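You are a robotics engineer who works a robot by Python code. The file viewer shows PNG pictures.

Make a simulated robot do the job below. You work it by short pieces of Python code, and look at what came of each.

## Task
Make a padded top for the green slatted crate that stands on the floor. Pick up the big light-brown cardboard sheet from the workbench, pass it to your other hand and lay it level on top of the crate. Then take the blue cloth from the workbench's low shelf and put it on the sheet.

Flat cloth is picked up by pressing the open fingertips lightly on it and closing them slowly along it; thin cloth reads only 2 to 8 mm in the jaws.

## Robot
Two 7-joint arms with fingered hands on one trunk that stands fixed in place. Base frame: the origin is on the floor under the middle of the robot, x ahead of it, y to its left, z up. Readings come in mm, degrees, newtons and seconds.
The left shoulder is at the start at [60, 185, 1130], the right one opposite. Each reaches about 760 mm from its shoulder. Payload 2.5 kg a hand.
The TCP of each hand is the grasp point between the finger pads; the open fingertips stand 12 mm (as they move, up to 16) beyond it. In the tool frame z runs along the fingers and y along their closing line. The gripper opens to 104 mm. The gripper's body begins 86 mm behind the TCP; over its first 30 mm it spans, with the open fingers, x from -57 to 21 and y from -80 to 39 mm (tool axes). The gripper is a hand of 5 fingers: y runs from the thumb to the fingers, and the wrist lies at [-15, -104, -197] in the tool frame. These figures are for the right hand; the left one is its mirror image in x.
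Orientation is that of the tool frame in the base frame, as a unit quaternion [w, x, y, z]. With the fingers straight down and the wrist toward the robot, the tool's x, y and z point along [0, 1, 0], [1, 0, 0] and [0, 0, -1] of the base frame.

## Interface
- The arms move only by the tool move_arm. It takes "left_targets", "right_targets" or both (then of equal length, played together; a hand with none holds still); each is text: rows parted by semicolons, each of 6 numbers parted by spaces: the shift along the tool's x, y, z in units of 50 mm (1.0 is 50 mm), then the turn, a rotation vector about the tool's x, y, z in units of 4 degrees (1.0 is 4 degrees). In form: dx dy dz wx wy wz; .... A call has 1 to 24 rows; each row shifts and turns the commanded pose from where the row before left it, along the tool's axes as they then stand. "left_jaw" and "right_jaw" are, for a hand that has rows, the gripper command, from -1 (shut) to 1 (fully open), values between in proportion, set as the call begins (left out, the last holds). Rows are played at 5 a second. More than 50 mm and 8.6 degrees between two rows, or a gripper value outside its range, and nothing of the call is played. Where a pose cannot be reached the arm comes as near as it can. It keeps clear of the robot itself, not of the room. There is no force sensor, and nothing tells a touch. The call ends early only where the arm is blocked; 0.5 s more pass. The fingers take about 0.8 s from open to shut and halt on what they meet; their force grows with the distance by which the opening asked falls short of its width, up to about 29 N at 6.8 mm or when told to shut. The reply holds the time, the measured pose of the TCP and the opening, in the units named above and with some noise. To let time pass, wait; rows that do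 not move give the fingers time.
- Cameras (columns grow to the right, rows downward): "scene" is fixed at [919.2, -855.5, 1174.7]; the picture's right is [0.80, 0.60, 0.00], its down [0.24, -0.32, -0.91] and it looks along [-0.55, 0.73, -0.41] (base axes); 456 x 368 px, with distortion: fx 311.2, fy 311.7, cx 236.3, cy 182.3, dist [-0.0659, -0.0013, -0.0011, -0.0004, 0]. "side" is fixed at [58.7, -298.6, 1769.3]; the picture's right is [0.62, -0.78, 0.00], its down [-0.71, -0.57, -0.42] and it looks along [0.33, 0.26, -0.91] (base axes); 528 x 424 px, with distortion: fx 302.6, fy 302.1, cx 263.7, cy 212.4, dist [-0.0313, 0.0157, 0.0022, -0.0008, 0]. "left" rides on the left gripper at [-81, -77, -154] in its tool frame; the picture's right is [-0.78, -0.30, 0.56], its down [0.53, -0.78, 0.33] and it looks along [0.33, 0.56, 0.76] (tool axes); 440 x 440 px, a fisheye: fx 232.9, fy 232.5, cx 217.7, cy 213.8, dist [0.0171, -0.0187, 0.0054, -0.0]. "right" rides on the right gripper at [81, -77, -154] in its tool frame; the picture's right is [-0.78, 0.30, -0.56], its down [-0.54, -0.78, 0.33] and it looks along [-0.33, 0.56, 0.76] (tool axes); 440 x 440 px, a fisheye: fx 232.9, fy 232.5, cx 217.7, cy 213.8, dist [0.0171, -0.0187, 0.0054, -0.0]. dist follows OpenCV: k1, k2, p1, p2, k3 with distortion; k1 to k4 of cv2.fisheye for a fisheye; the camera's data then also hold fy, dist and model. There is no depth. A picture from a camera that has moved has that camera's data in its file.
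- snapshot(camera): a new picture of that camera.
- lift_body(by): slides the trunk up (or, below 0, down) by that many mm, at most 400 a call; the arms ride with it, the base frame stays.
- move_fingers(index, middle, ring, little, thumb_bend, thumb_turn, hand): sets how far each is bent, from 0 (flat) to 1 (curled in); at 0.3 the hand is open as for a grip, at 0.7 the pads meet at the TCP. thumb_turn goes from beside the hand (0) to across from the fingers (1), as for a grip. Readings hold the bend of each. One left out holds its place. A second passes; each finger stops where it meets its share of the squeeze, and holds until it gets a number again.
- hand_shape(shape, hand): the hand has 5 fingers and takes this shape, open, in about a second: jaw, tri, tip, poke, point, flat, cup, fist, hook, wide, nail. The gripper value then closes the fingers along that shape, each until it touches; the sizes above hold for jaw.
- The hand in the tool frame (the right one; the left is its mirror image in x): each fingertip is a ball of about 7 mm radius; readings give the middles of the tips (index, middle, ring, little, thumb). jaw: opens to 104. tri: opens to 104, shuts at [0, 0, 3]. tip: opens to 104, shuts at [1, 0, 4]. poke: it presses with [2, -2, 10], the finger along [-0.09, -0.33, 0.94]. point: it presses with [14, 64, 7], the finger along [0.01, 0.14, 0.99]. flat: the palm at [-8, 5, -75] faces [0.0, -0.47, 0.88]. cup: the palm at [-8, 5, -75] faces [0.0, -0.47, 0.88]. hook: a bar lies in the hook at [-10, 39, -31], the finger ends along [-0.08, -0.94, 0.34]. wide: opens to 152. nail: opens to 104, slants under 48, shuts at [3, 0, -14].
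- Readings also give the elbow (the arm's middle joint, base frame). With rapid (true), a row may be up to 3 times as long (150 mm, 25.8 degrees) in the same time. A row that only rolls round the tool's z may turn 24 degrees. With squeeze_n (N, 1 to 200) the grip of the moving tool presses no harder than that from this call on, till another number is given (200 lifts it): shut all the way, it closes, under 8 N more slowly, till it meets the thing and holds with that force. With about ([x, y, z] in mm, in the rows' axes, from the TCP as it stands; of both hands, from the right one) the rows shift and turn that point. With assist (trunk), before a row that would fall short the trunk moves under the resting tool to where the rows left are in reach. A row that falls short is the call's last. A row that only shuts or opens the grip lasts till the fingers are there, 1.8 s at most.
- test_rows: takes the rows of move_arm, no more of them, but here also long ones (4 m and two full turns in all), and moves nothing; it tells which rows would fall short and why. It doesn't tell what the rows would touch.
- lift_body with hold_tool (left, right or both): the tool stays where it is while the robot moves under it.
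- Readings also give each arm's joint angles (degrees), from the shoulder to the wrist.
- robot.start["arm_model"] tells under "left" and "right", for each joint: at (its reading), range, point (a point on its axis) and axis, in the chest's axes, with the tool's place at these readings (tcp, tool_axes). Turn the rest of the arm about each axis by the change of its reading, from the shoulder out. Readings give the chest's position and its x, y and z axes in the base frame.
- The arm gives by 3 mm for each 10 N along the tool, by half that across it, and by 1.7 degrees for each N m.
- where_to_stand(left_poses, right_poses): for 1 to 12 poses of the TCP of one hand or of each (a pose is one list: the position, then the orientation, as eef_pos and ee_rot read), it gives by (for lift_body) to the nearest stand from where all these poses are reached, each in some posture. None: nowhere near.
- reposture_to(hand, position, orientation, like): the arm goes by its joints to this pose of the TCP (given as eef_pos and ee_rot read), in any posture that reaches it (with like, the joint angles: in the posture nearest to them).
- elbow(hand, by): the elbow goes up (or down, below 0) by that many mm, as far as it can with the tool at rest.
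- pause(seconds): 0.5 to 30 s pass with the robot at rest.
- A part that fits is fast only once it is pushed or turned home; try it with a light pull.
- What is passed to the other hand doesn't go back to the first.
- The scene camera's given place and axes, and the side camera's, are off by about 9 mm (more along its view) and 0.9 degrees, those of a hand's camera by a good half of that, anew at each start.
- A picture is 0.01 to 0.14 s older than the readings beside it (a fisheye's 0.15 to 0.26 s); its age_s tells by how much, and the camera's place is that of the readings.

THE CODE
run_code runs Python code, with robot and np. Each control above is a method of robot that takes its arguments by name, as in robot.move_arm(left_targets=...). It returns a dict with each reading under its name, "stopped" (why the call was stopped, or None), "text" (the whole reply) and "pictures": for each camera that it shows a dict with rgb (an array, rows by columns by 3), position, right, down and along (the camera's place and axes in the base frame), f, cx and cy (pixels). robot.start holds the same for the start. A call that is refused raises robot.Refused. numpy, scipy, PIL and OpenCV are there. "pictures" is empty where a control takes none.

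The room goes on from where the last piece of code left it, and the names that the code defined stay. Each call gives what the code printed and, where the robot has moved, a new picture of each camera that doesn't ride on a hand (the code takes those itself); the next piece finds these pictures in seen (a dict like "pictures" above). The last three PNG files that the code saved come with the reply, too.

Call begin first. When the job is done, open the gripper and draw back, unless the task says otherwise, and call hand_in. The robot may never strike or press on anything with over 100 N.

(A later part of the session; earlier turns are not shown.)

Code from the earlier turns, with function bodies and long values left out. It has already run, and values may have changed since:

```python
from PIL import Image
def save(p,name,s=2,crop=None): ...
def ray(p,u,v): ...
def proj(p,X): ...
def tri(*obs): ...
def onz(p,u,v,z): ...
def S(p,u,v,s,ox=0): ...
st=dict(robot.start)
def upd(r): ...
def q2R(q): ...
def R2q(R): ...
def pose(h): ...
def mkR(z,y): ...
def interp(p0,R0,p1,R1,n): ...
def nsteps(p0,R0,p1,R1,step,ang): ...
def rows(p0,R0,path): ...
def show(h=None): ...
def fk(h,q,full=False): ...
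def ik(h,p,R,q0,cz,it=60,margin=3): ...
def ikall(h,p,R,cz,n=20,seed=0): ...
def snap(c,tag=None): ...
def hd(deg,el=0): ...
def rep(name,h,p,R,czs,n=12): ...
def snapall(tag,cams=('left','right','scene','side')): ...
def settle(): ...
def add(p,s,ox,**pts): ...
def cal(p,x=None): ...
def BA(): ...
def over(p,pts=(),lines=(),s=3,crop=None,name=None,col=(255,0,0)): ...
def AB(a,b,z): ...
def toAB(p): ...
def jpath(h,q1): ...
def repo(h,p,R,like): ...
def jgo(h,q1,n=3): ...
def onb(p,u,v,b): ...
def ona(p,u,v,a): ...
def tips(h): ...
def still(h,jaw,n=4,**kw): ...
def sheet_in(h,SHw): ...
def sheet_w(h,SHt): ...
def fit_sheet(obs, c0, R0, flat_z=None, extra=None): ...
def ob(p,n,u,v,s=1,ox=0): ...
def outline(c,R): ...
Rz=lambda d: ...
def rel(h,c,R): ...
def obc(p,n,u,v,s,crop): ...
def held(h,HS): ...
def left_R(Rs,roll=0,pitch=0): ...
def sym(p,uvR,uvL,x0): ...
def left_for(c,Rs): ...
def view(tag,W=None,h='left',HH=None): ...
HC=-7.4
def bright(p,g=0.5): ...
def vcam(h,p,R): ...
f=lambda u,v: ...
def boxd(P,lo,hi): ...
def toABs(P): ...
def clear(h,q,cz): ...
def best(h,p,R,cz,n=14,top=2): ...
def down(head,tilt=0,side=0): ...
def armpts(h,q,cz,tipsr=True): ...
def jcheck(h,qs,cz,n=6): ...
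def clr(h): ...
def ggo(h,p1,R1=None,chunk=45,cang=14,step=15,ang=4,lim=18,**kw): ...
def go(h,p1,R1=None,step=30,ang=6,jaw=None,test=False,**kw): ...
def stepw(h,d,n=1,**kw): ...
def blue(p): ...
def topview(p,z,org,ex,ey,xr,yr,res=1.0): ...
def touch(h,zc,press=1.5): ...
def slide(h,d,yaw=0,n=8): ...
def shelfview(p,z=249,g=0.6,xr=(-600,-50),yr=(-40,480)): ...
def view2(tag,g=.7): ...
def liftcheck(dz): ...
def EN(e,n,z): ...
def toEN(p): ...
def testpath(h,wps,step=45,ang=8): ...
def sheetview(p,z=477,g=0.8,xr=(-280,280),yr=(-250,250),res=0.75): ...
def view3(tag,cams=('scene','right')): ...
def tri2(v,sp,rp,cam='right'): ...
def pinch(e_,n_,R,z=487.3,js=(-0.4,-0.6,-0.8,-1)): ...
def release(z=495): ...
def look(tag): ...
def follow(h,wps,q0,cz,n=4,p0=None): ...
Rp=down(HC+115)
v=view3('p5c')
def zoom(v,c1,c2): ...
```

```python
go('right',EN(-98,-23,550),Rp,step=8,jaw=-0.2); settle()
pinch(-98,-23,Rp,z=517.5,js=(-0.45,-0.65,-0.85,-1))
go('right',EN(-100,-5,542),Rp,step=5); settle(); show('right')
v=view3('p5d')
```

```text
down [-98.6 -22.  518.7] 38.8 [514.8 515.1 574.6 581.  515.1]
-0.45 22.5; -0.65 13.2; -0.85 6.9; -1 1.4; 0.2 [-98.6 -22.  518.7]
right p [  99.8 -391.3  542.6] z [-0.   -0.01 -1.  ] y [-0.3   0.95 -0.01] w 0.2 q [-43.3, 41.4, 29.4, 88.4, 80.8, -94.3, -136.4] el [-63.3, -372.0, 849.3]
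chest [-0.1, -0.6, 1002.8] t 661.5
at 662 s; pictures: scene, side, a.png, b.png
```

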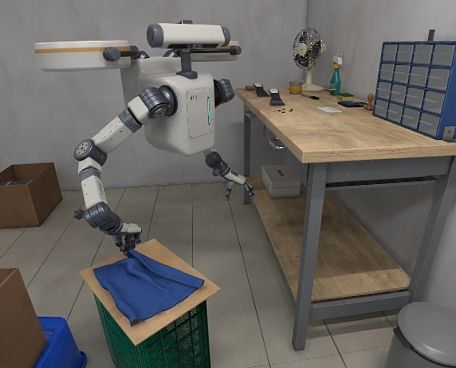

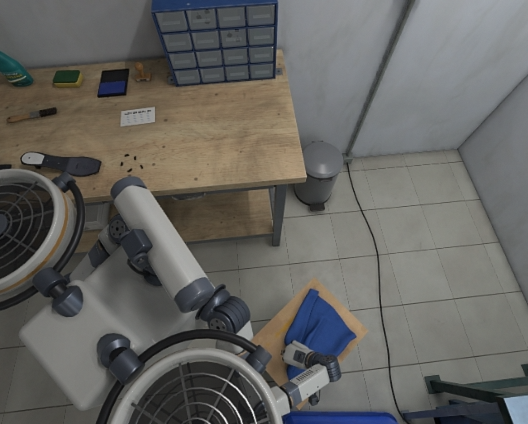

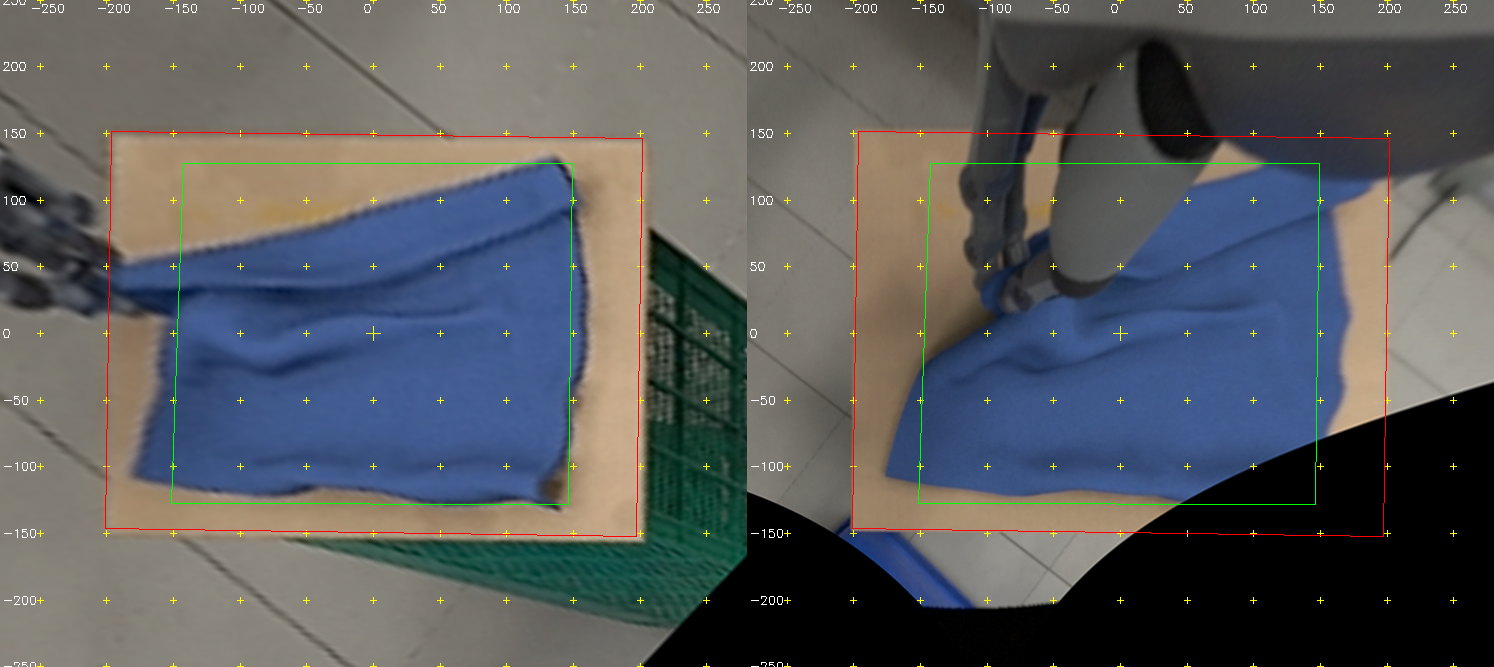

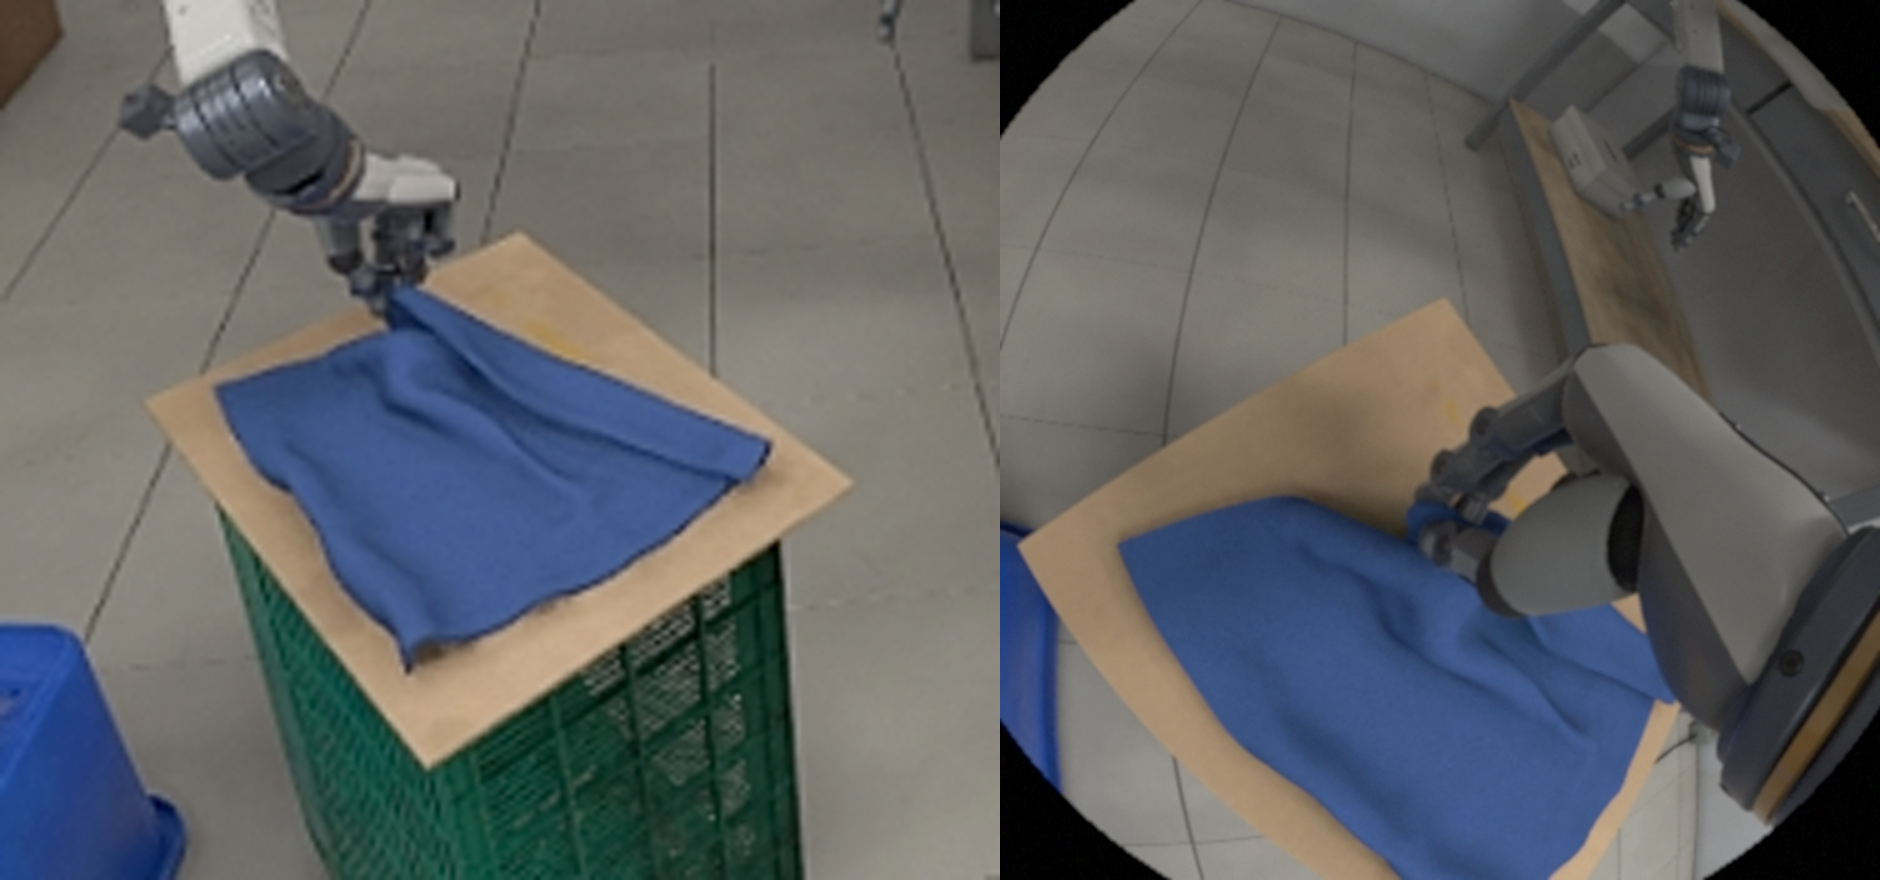

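```python
W=[(EN(-105,45,562),down(HC+112,-12)),(EN(-117,95,548),down(HC+108,-25)),(EN(-126,128,512),down(HC+105,-35)),(EN(-126,150,570),down(HC+105,-30))]
print(follow('right',W,st['right_joint angles'],st['chest position'][2]))
if testpath('right',W,step=20):
    go('right',*W[0],step=7,ang=3); go('right',*W[1],step=7,ang=3); settle(); show('right'); print(clr('right'))
    v=view3('p5e')
```

```text
(np.float64(0.0), 4, {'chest': 47, 'bench': 397, 'sheet': 18}, [[-54, 33, 31, 115, 68, -86, -118], [-56, 22, 18, 129, 40, -79, -102], [-53, 12, 3, 126, 13, -73, -93], [-56, 13, 6, 140, 19, -84, -92]])
13 every row is in reach
right p [  98.  -288.8  548.2] z [ 0.08 -0.42 -0.9 ] y [-0.16  0.89 -0.43] w 0.2 q [-56.1, 22.4, 17.7, 129.1, 39.8, -78.3, -101.8] el [-136.0, -293.0, 848.2]
chest [-0.1, -0.6, 1002.8] t 668.6
{'chest': 62, 'bench': 448, 'sheet': 50}
at 669 s; pictures: scene, side, a.png, b.png
```

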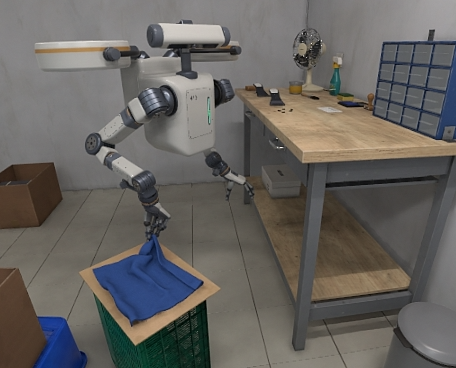

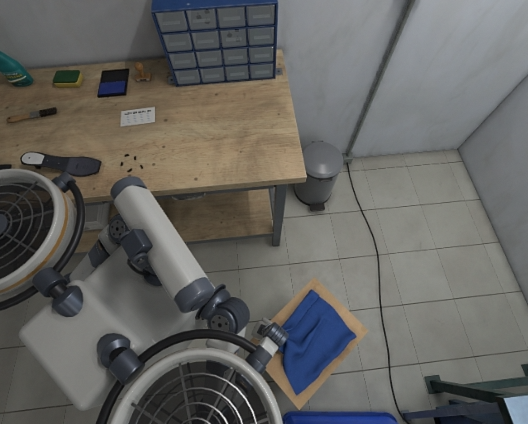

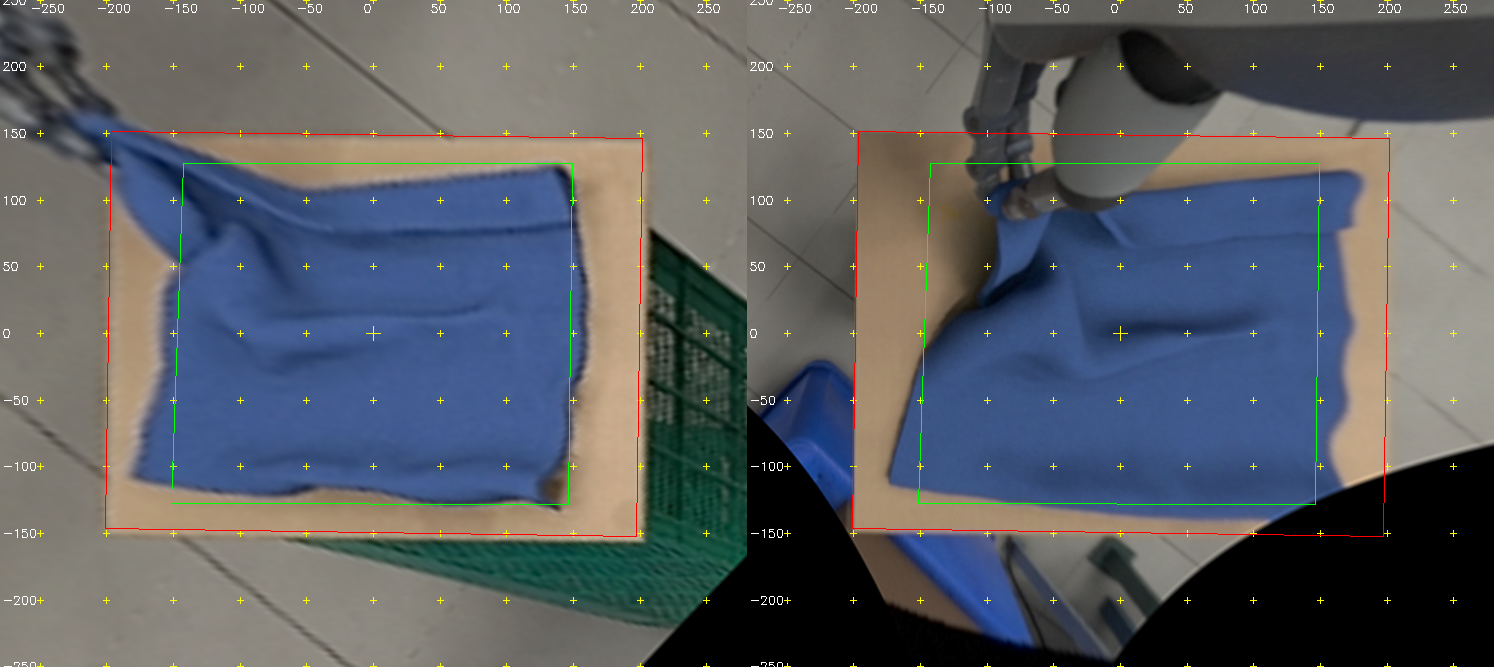

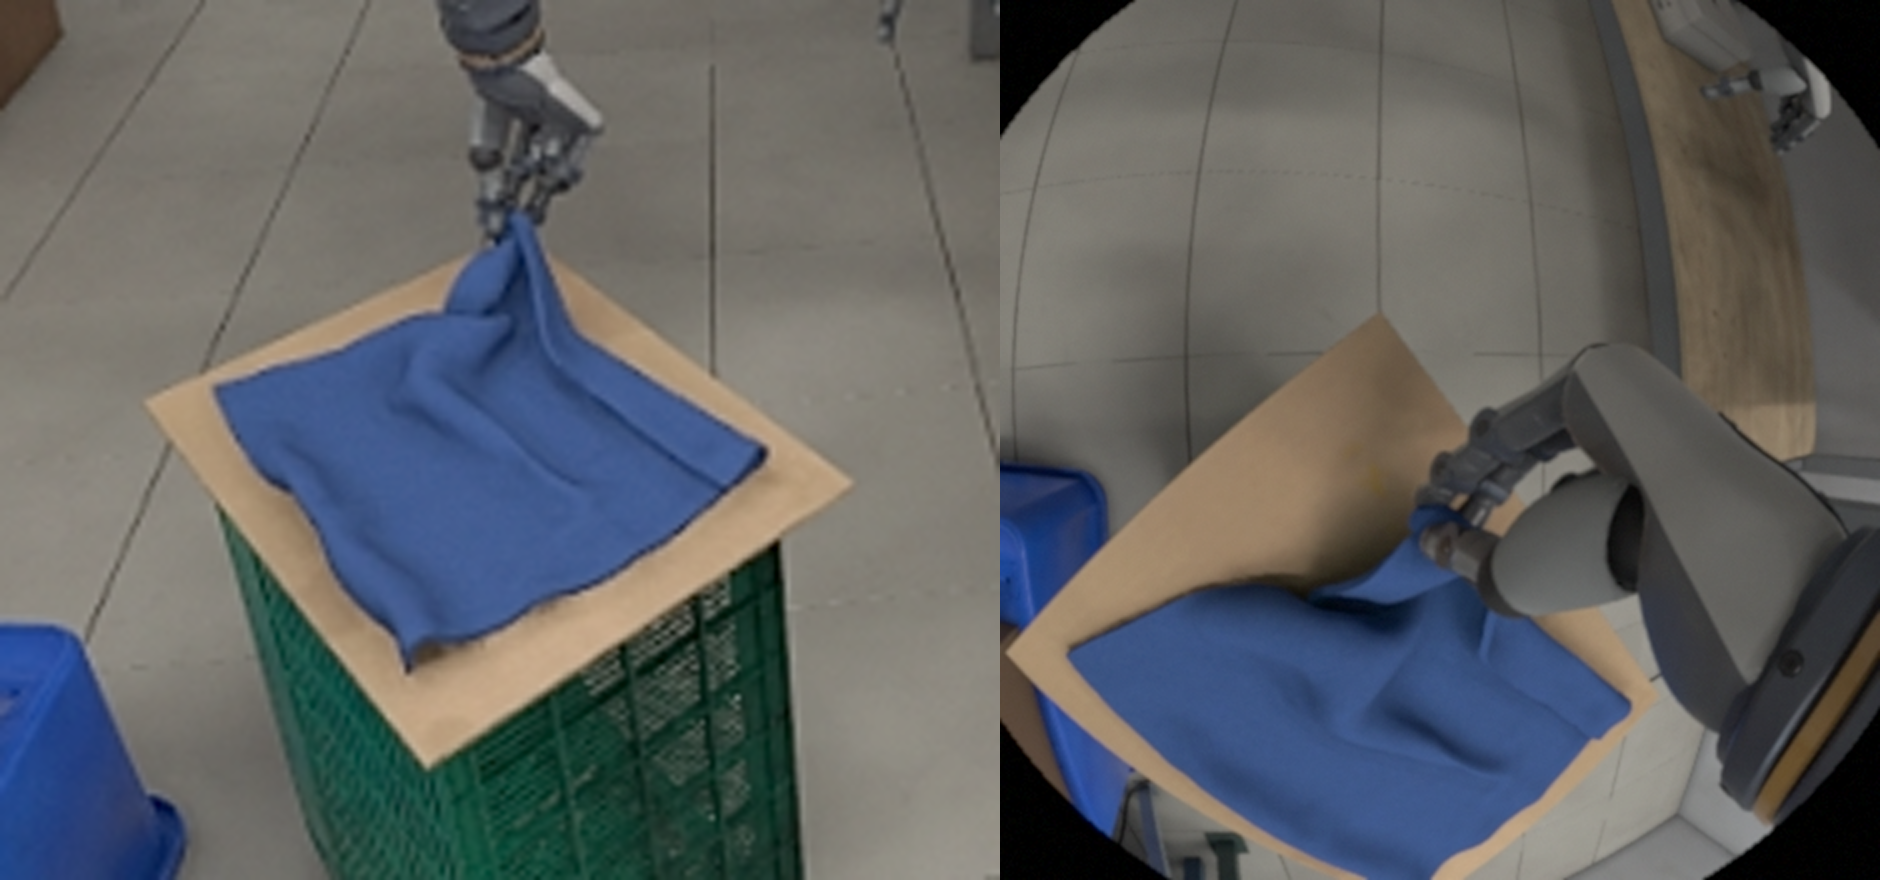

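```python
W=[(EN(-133,130,528),down(HC+106,-30)),(EN(-140,140,510),down(HC+105,-33))]
if testpath('right',W,step=20):
    go('right',*W[0],step=6,ang=3); go('right',*W[1],step=5,ang=3); settle(); show('right'); print(clr('right'))
    v=view3('p5f')
```

```text
5 every row is in reach
right p [  80.  -242.6  510.5] z [ 0.07 -0.54 -0.84] y [-0.11  0.83 -0.55] w 0.2 q [-55.8, 14.4, 0.7, 126.9, 13.2, -70.5, -90.2] el [-145.8, -253.2, 841.1]
chest [-0.1, -0.6, 1002.3] t 675.0
{'chest': 50, 'bench': 419, 'sheet': 27}
at 675 s; pictures: scene, side, a.png, b.png
```

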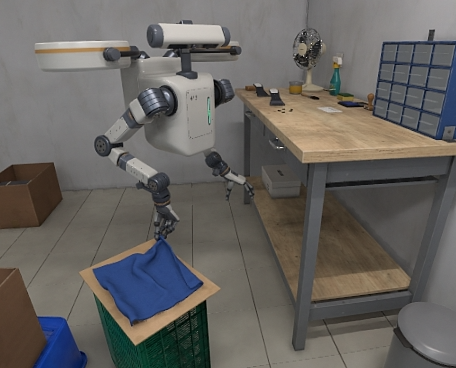

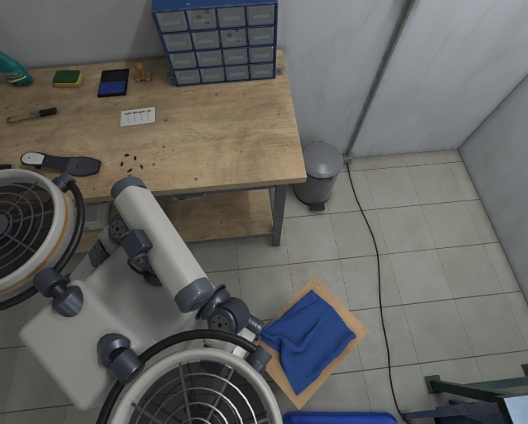

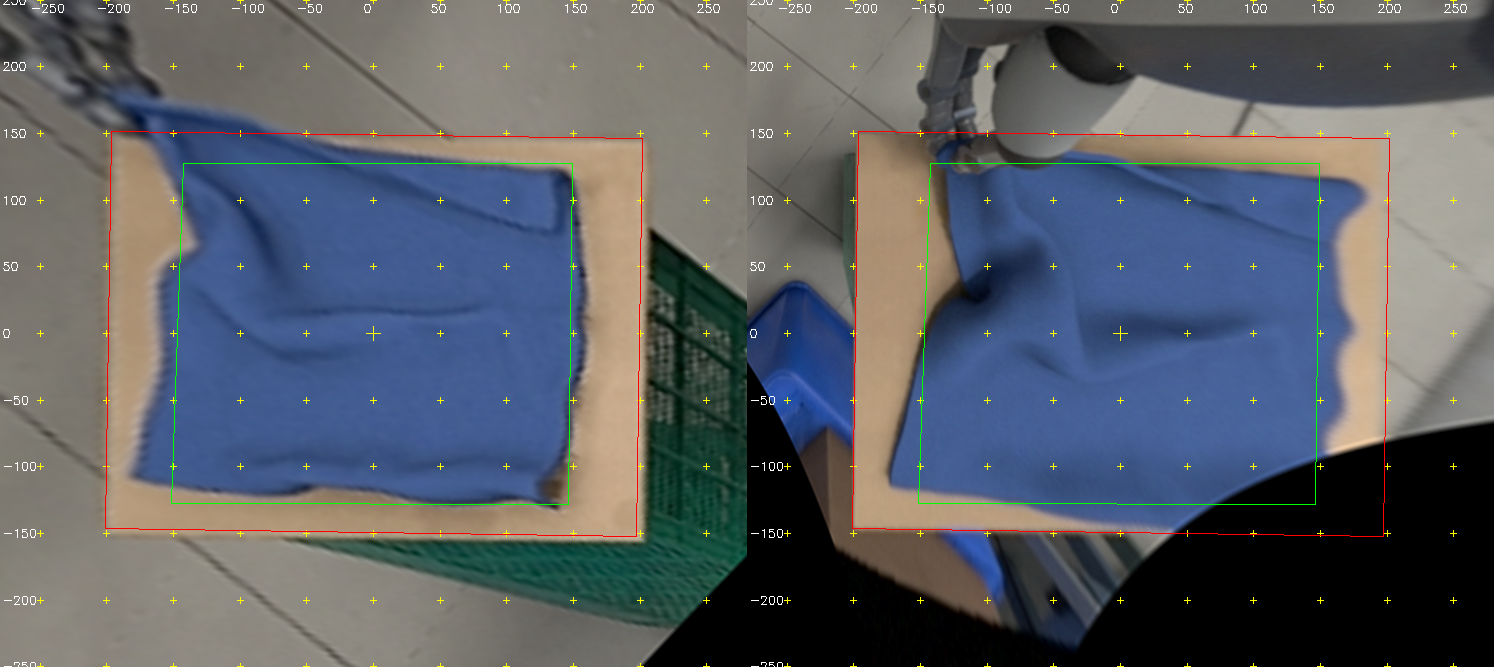

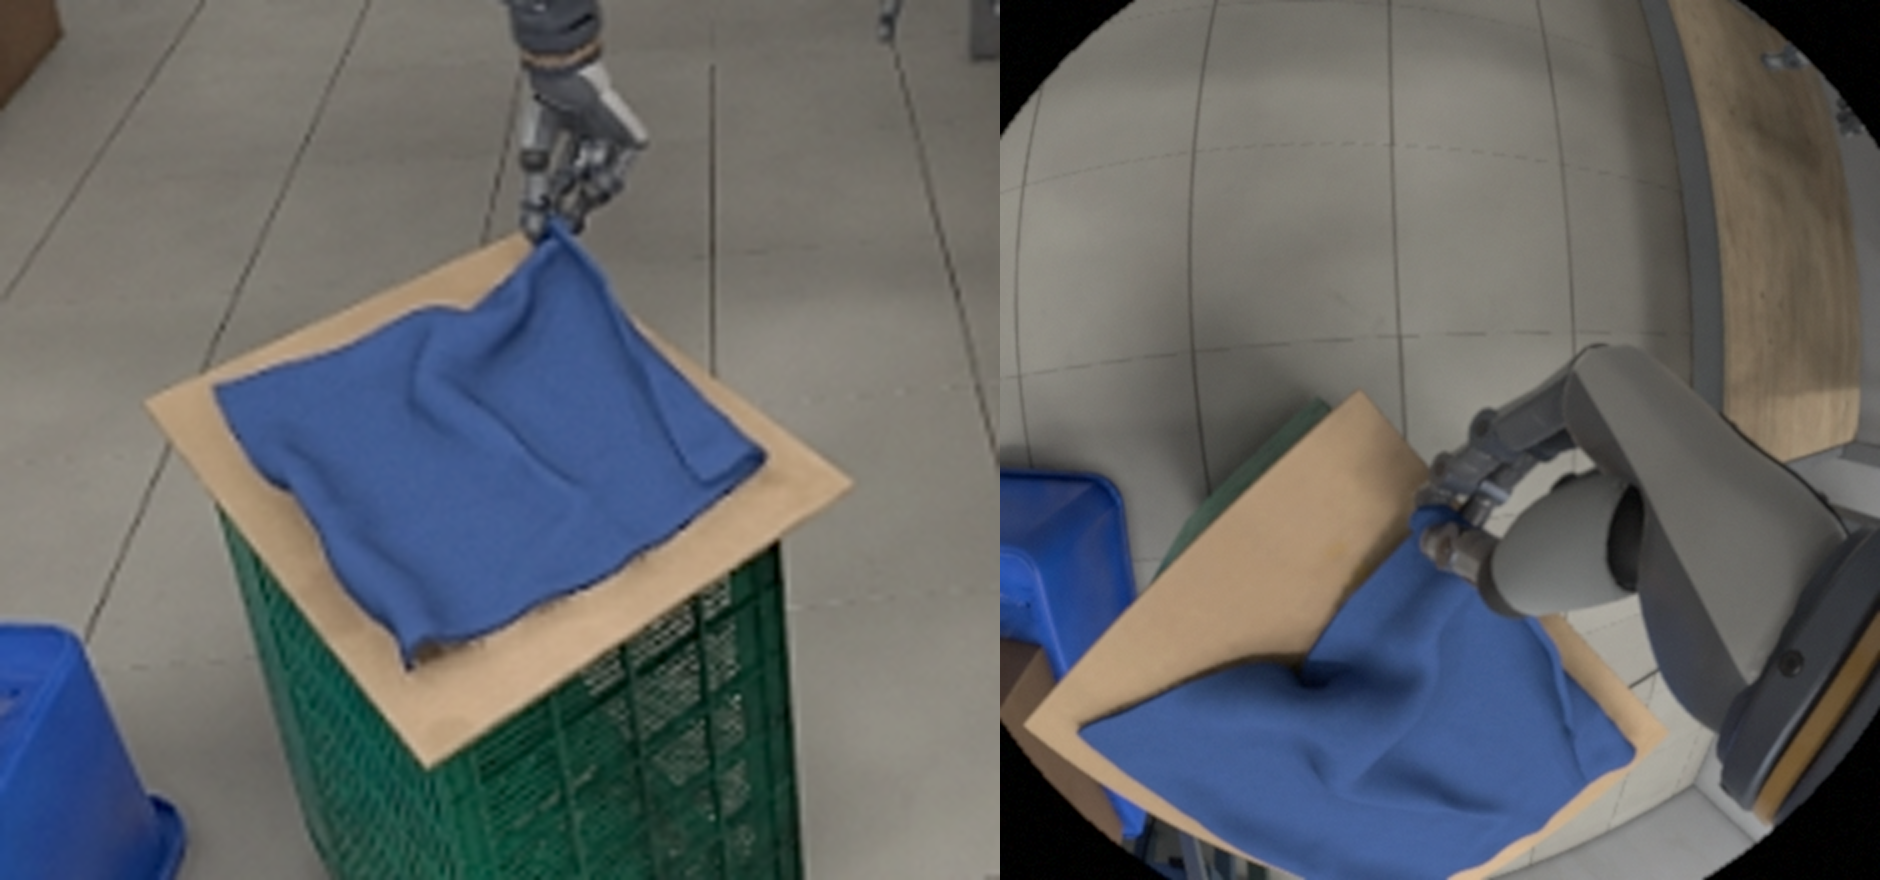

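```python
Rq=down(HC+105,-33)
go('right',EN(-154,150,503),Rq,step=4); go('right',EN(-153,144,499),Rq,step=3); settle(); print(tips('right')[:,2].round(1))
still('right',-0.7,3); still('right',-0.45,3)
p,R=pose('right'); go('right',p-R[:,2]*25+np.array([0,0,8]),R,step=6)
W=[(EN(-145,140,565),down(HC+105,-20)),(EN(-90,40,620),down(HC+100,0))]
if testpath('right',W):
    for p_,R_ in W: ggo('right',p_,R_,step=15,ang=4)
still('right',0.6,3); settle(); v=view3('p5g')
```

```text
[491.2 492.3 555.5 559.8 500.2]
5 every row is in reach
right AB [ 225.2 -468.5  563.7] el [ 339.3 -667.6  876. ] [-63.5, 24.4, 13.7, 136.0, 42.3, -74.0, -94.1] {'chest': 64, 'bench': 441, 'sheet': 81}
right AB [ 119.9 -510.3  620.8] el [ 271.  -663.3  855.1] [-51.0, 34.0, 44.3, 110.9, 87.1, -98.5, -112.0] {'chest': 78, 'bench': 464, 'sheet': 145}
at 692 s; pictures: scene, side, a.png, b.png
```

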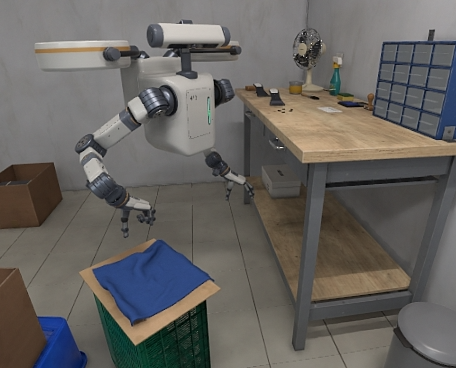

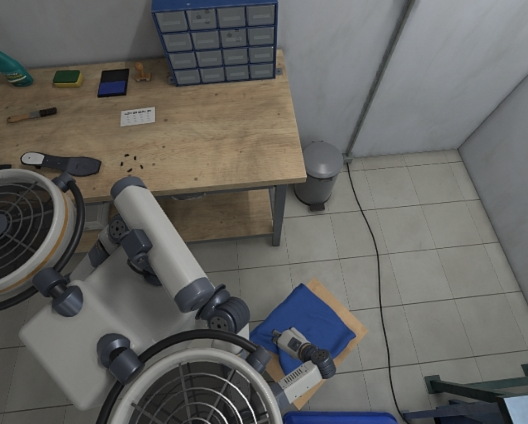

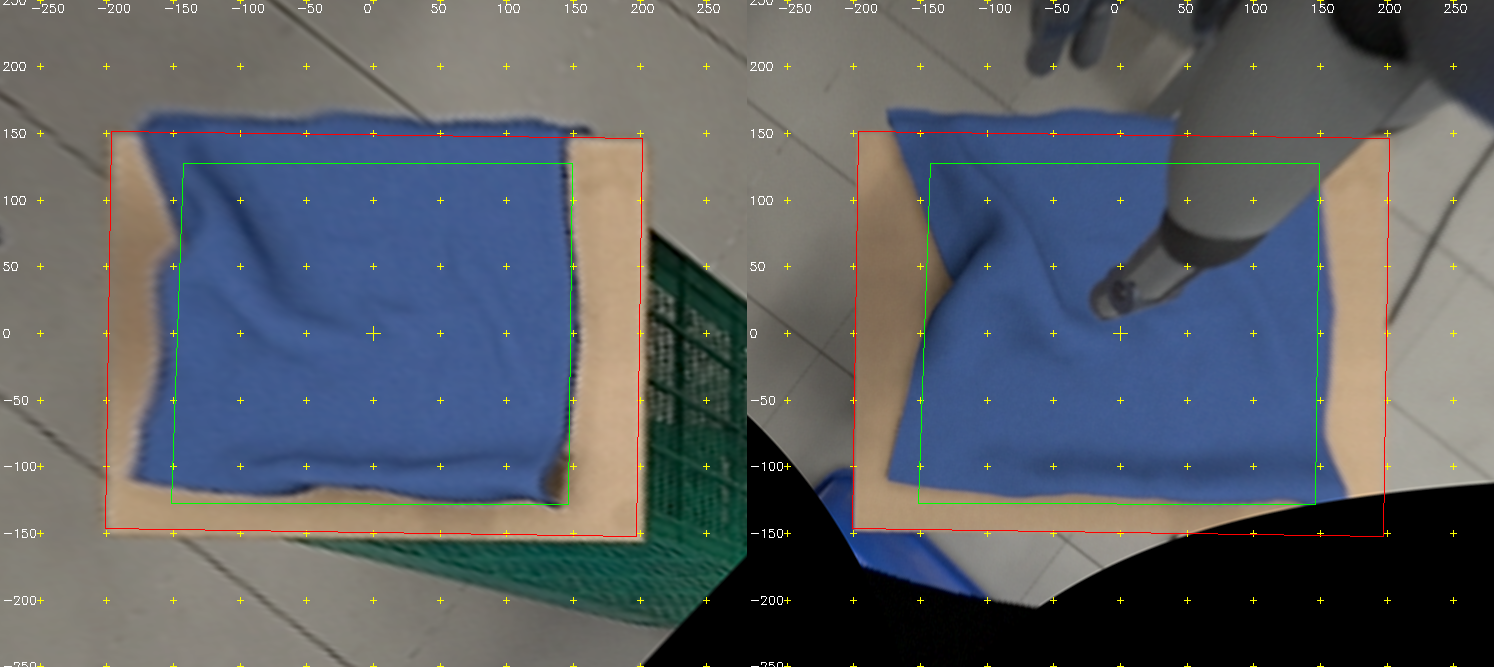

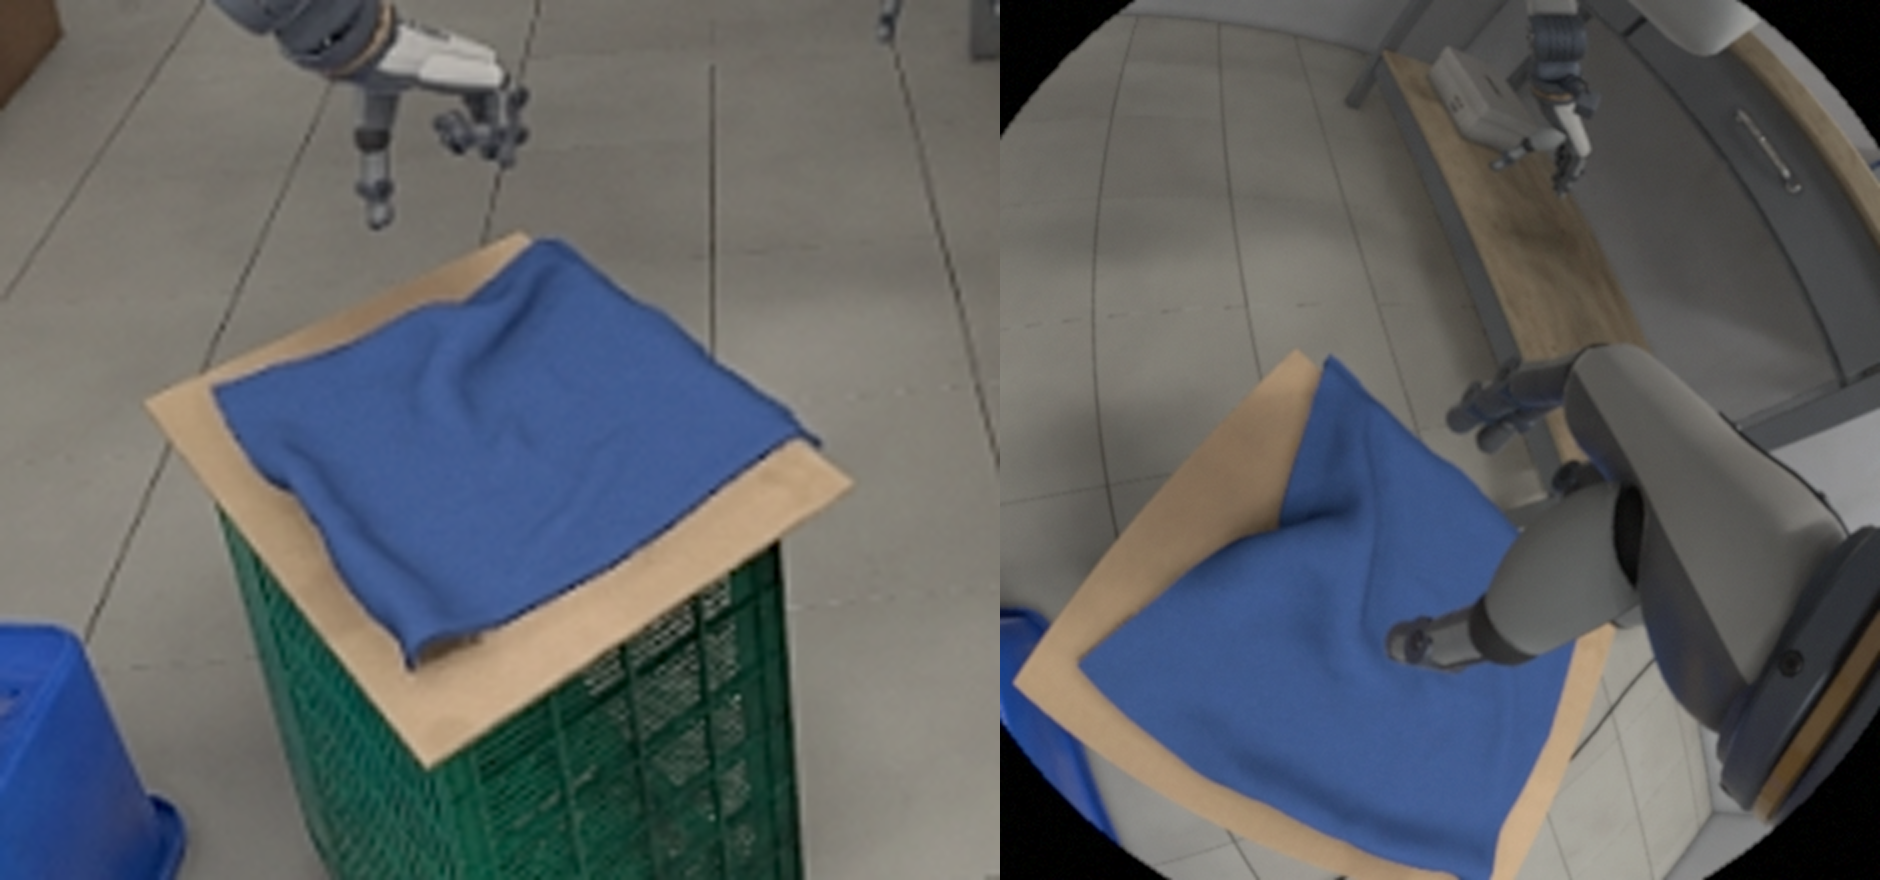

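```python
cz=st['chest position'][2]
for hh in (20,45,70,90):
    Rp=down(HC+hh)
    W=[(EN(-110,-92,570),Rp),(EN(-110,-92,488),Rp),(EN(-110,-125,497),Rp),(EN(-110,-125,560),Rp),(EN(90,-105,560),Rp),(EN(90,-105,490),Rp),(EN(90,-132,497),Rp),(EN(90,-132,560),Rp)]
    w,mm,cm,o=follow('right',W,st['right_joint angles'],cz); print(hh,w,mm,cm,o[2],o[6])
    print('  miny',min(armpts('right',q,cz)[0][:,1].min() for q in o))
for a,b in [((213,388),(1080,664)),((410,668),(1487,878))]: print(tri2(v,a,b))
```

```text
20 0.002 15 {'chest': 58, 'bench': 433, 'sheet': 14} [-36, 25, 61, 58, 86, -71, -102] [-4, 41, 38, 39, 77, -62, -89]
  miny -581.1182321818661
45 0.065 3 {'chest': 71, 'bench': 421, 'sheet': 14} [-31, 37, 52, 43, 88, -82, -124] [28, 52, 4, 5, 91, -73, -129]
  miny -618.3989633283466
70 0.284 7 {'chest': 77, 'bench': 423, 'sheet': 14} [-22, 47, 38, 28, 85, -90, -146] [11, 55, -9, 25, 103, -79, -128]
  miny -628.3447846709354
90 0.288 3 {'chest': 79, 'bench': 414, 'sheet': 14} [-13, 51, 25, 20, 80, -93, -162] [32, 51, -14, 5, 82, -89, -151]
  miny -617.4561297881796
(array([-173.9, -108.7,  480.4]), [1.5, 1.5])
(array([ 150.3, -126.3,  489.6]), [7.3, 7.3])
at 692 s; pictures: none, as the robot has not moved
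```

```python
Rp=down(HC+20)
if testpath('right',[(EN(-110,-92,570),Rp),(EN(-110,-92,488),Rp),(EN(-108,-127,497),Rp)]):
    if ggo('right',EN(-110,-92,570),Rp,step=18,jaw=-0.15):
        go('right',EN(-110,-92,525),Rp,step=12); settle()
        pinch(-110,-92,Rp,z=488)
        stepw('right',[0,0,10],3)
        go('right',EN(-106,-126,500),Rp,step=4); settle(); show('right')
        v=view3('p6a')
```

```text
13 every row is in reach
right AB [  54.5 -629.1  570.3] el [ 331.4 -628.9  821.8] [-46.7, 16.4, 65.1, 87.4, 86.0, -74.1, -84.7] {'chest': 58, 'bench': 452, 'sheet': 96}
down [-109.1  -95.   488.7] 45.1 [485.  485.  543.5 552.1 486.1]
-0.4 25.5; -0.6 14.1; -0.8 7.5; -1 4.5; 0.0 [-108.   -95.2  488.4]
right p [  80.7 -510.   497. ] z [-0.  0. -1.] y [ 0.98  0.22 -0.  ] w 0.0 q [-35.2, 25.2, 60.5, 58.9, 85.7, -71.0, -100.5] el [-69.1, -313.0, 804.5]
chest [0.6, 0.1, 1002.6] t 717.1
at 717 s; pictures: scene, side, a.png, b.png
```

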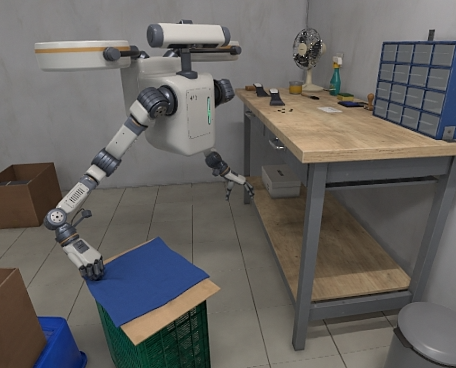

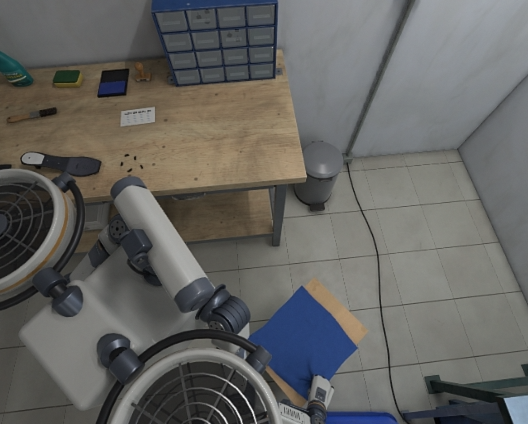

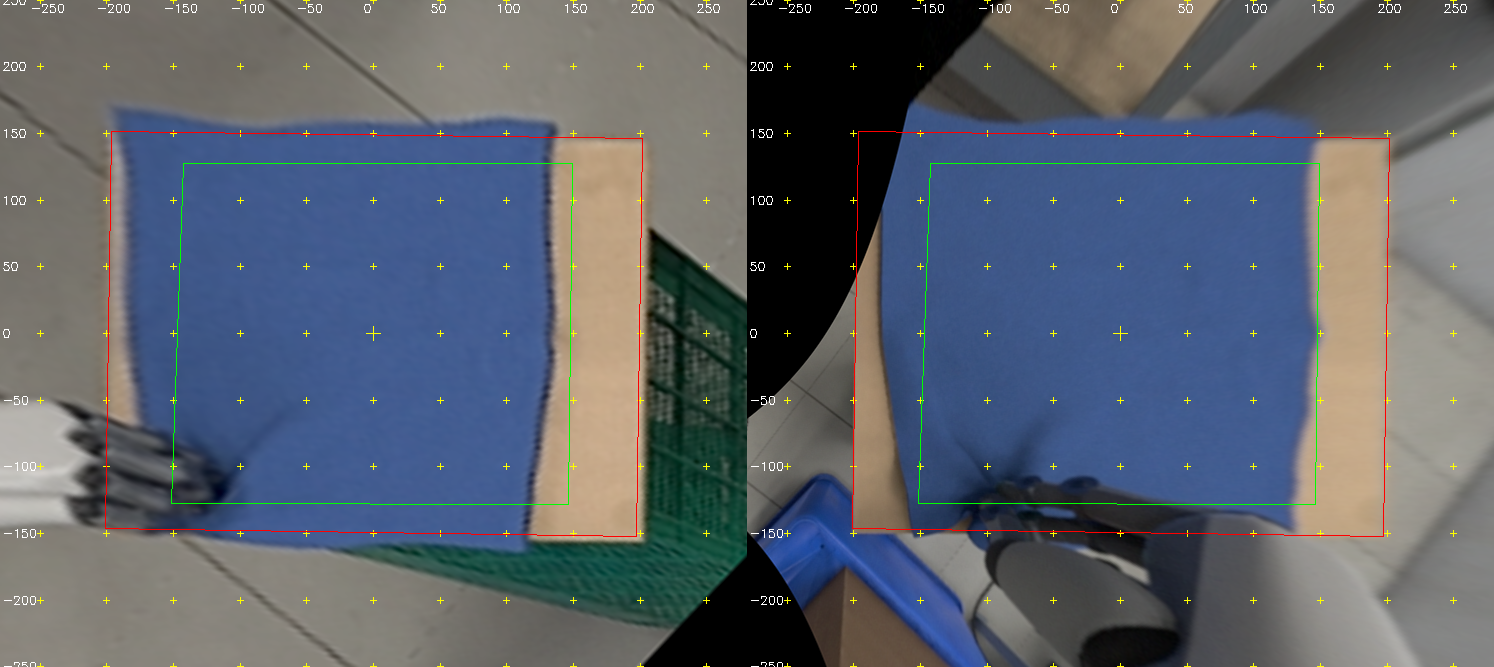

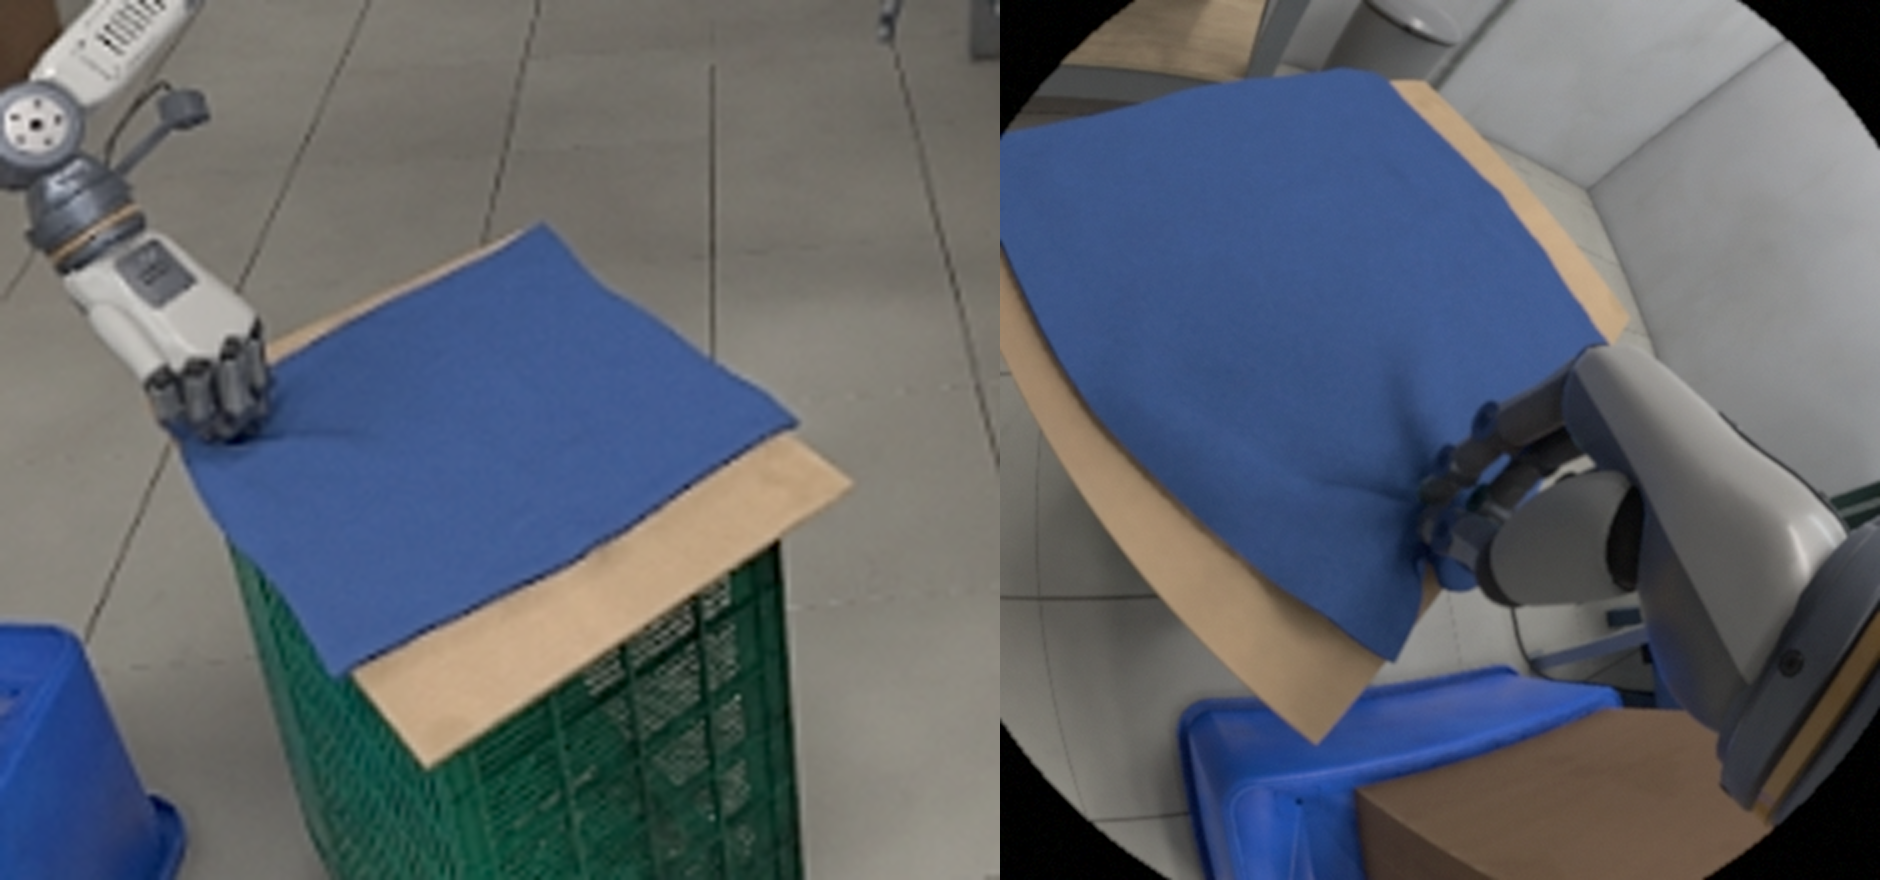

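```python
release(z=494)
W=[(EN(-80,-90,600),down(HC+25))]
if testpath('right',W): ggo('right',*W[0],step=15,jaw=1)
v=look('p6b')
```

```text
2 every row is in reach
right AB [  33.9 -608.   599.5] el [ 317.6 -639.6  826.8] [-46.8, 20.8, 65.0, 92.0, 86.1, -77.6, -79.6] {'chest': 63, 'bench': 455, 'sheet': 126}
8 every row is in reach
right p [ 290.2 -454.9  660.2] z [-0.11 -0.13 -0.99] y [ 0.64  0.75 -0.17] w 97.5 q [-23.1, 55.2, 33.5, 88.3, 83.6, -84.9, -70.0] el [19.3, -416.9, 861.1]
chest [0.6, 0.1, 1002.6] t 729.5
at 730 s; pictures: scene, side, a.png, b.png
```

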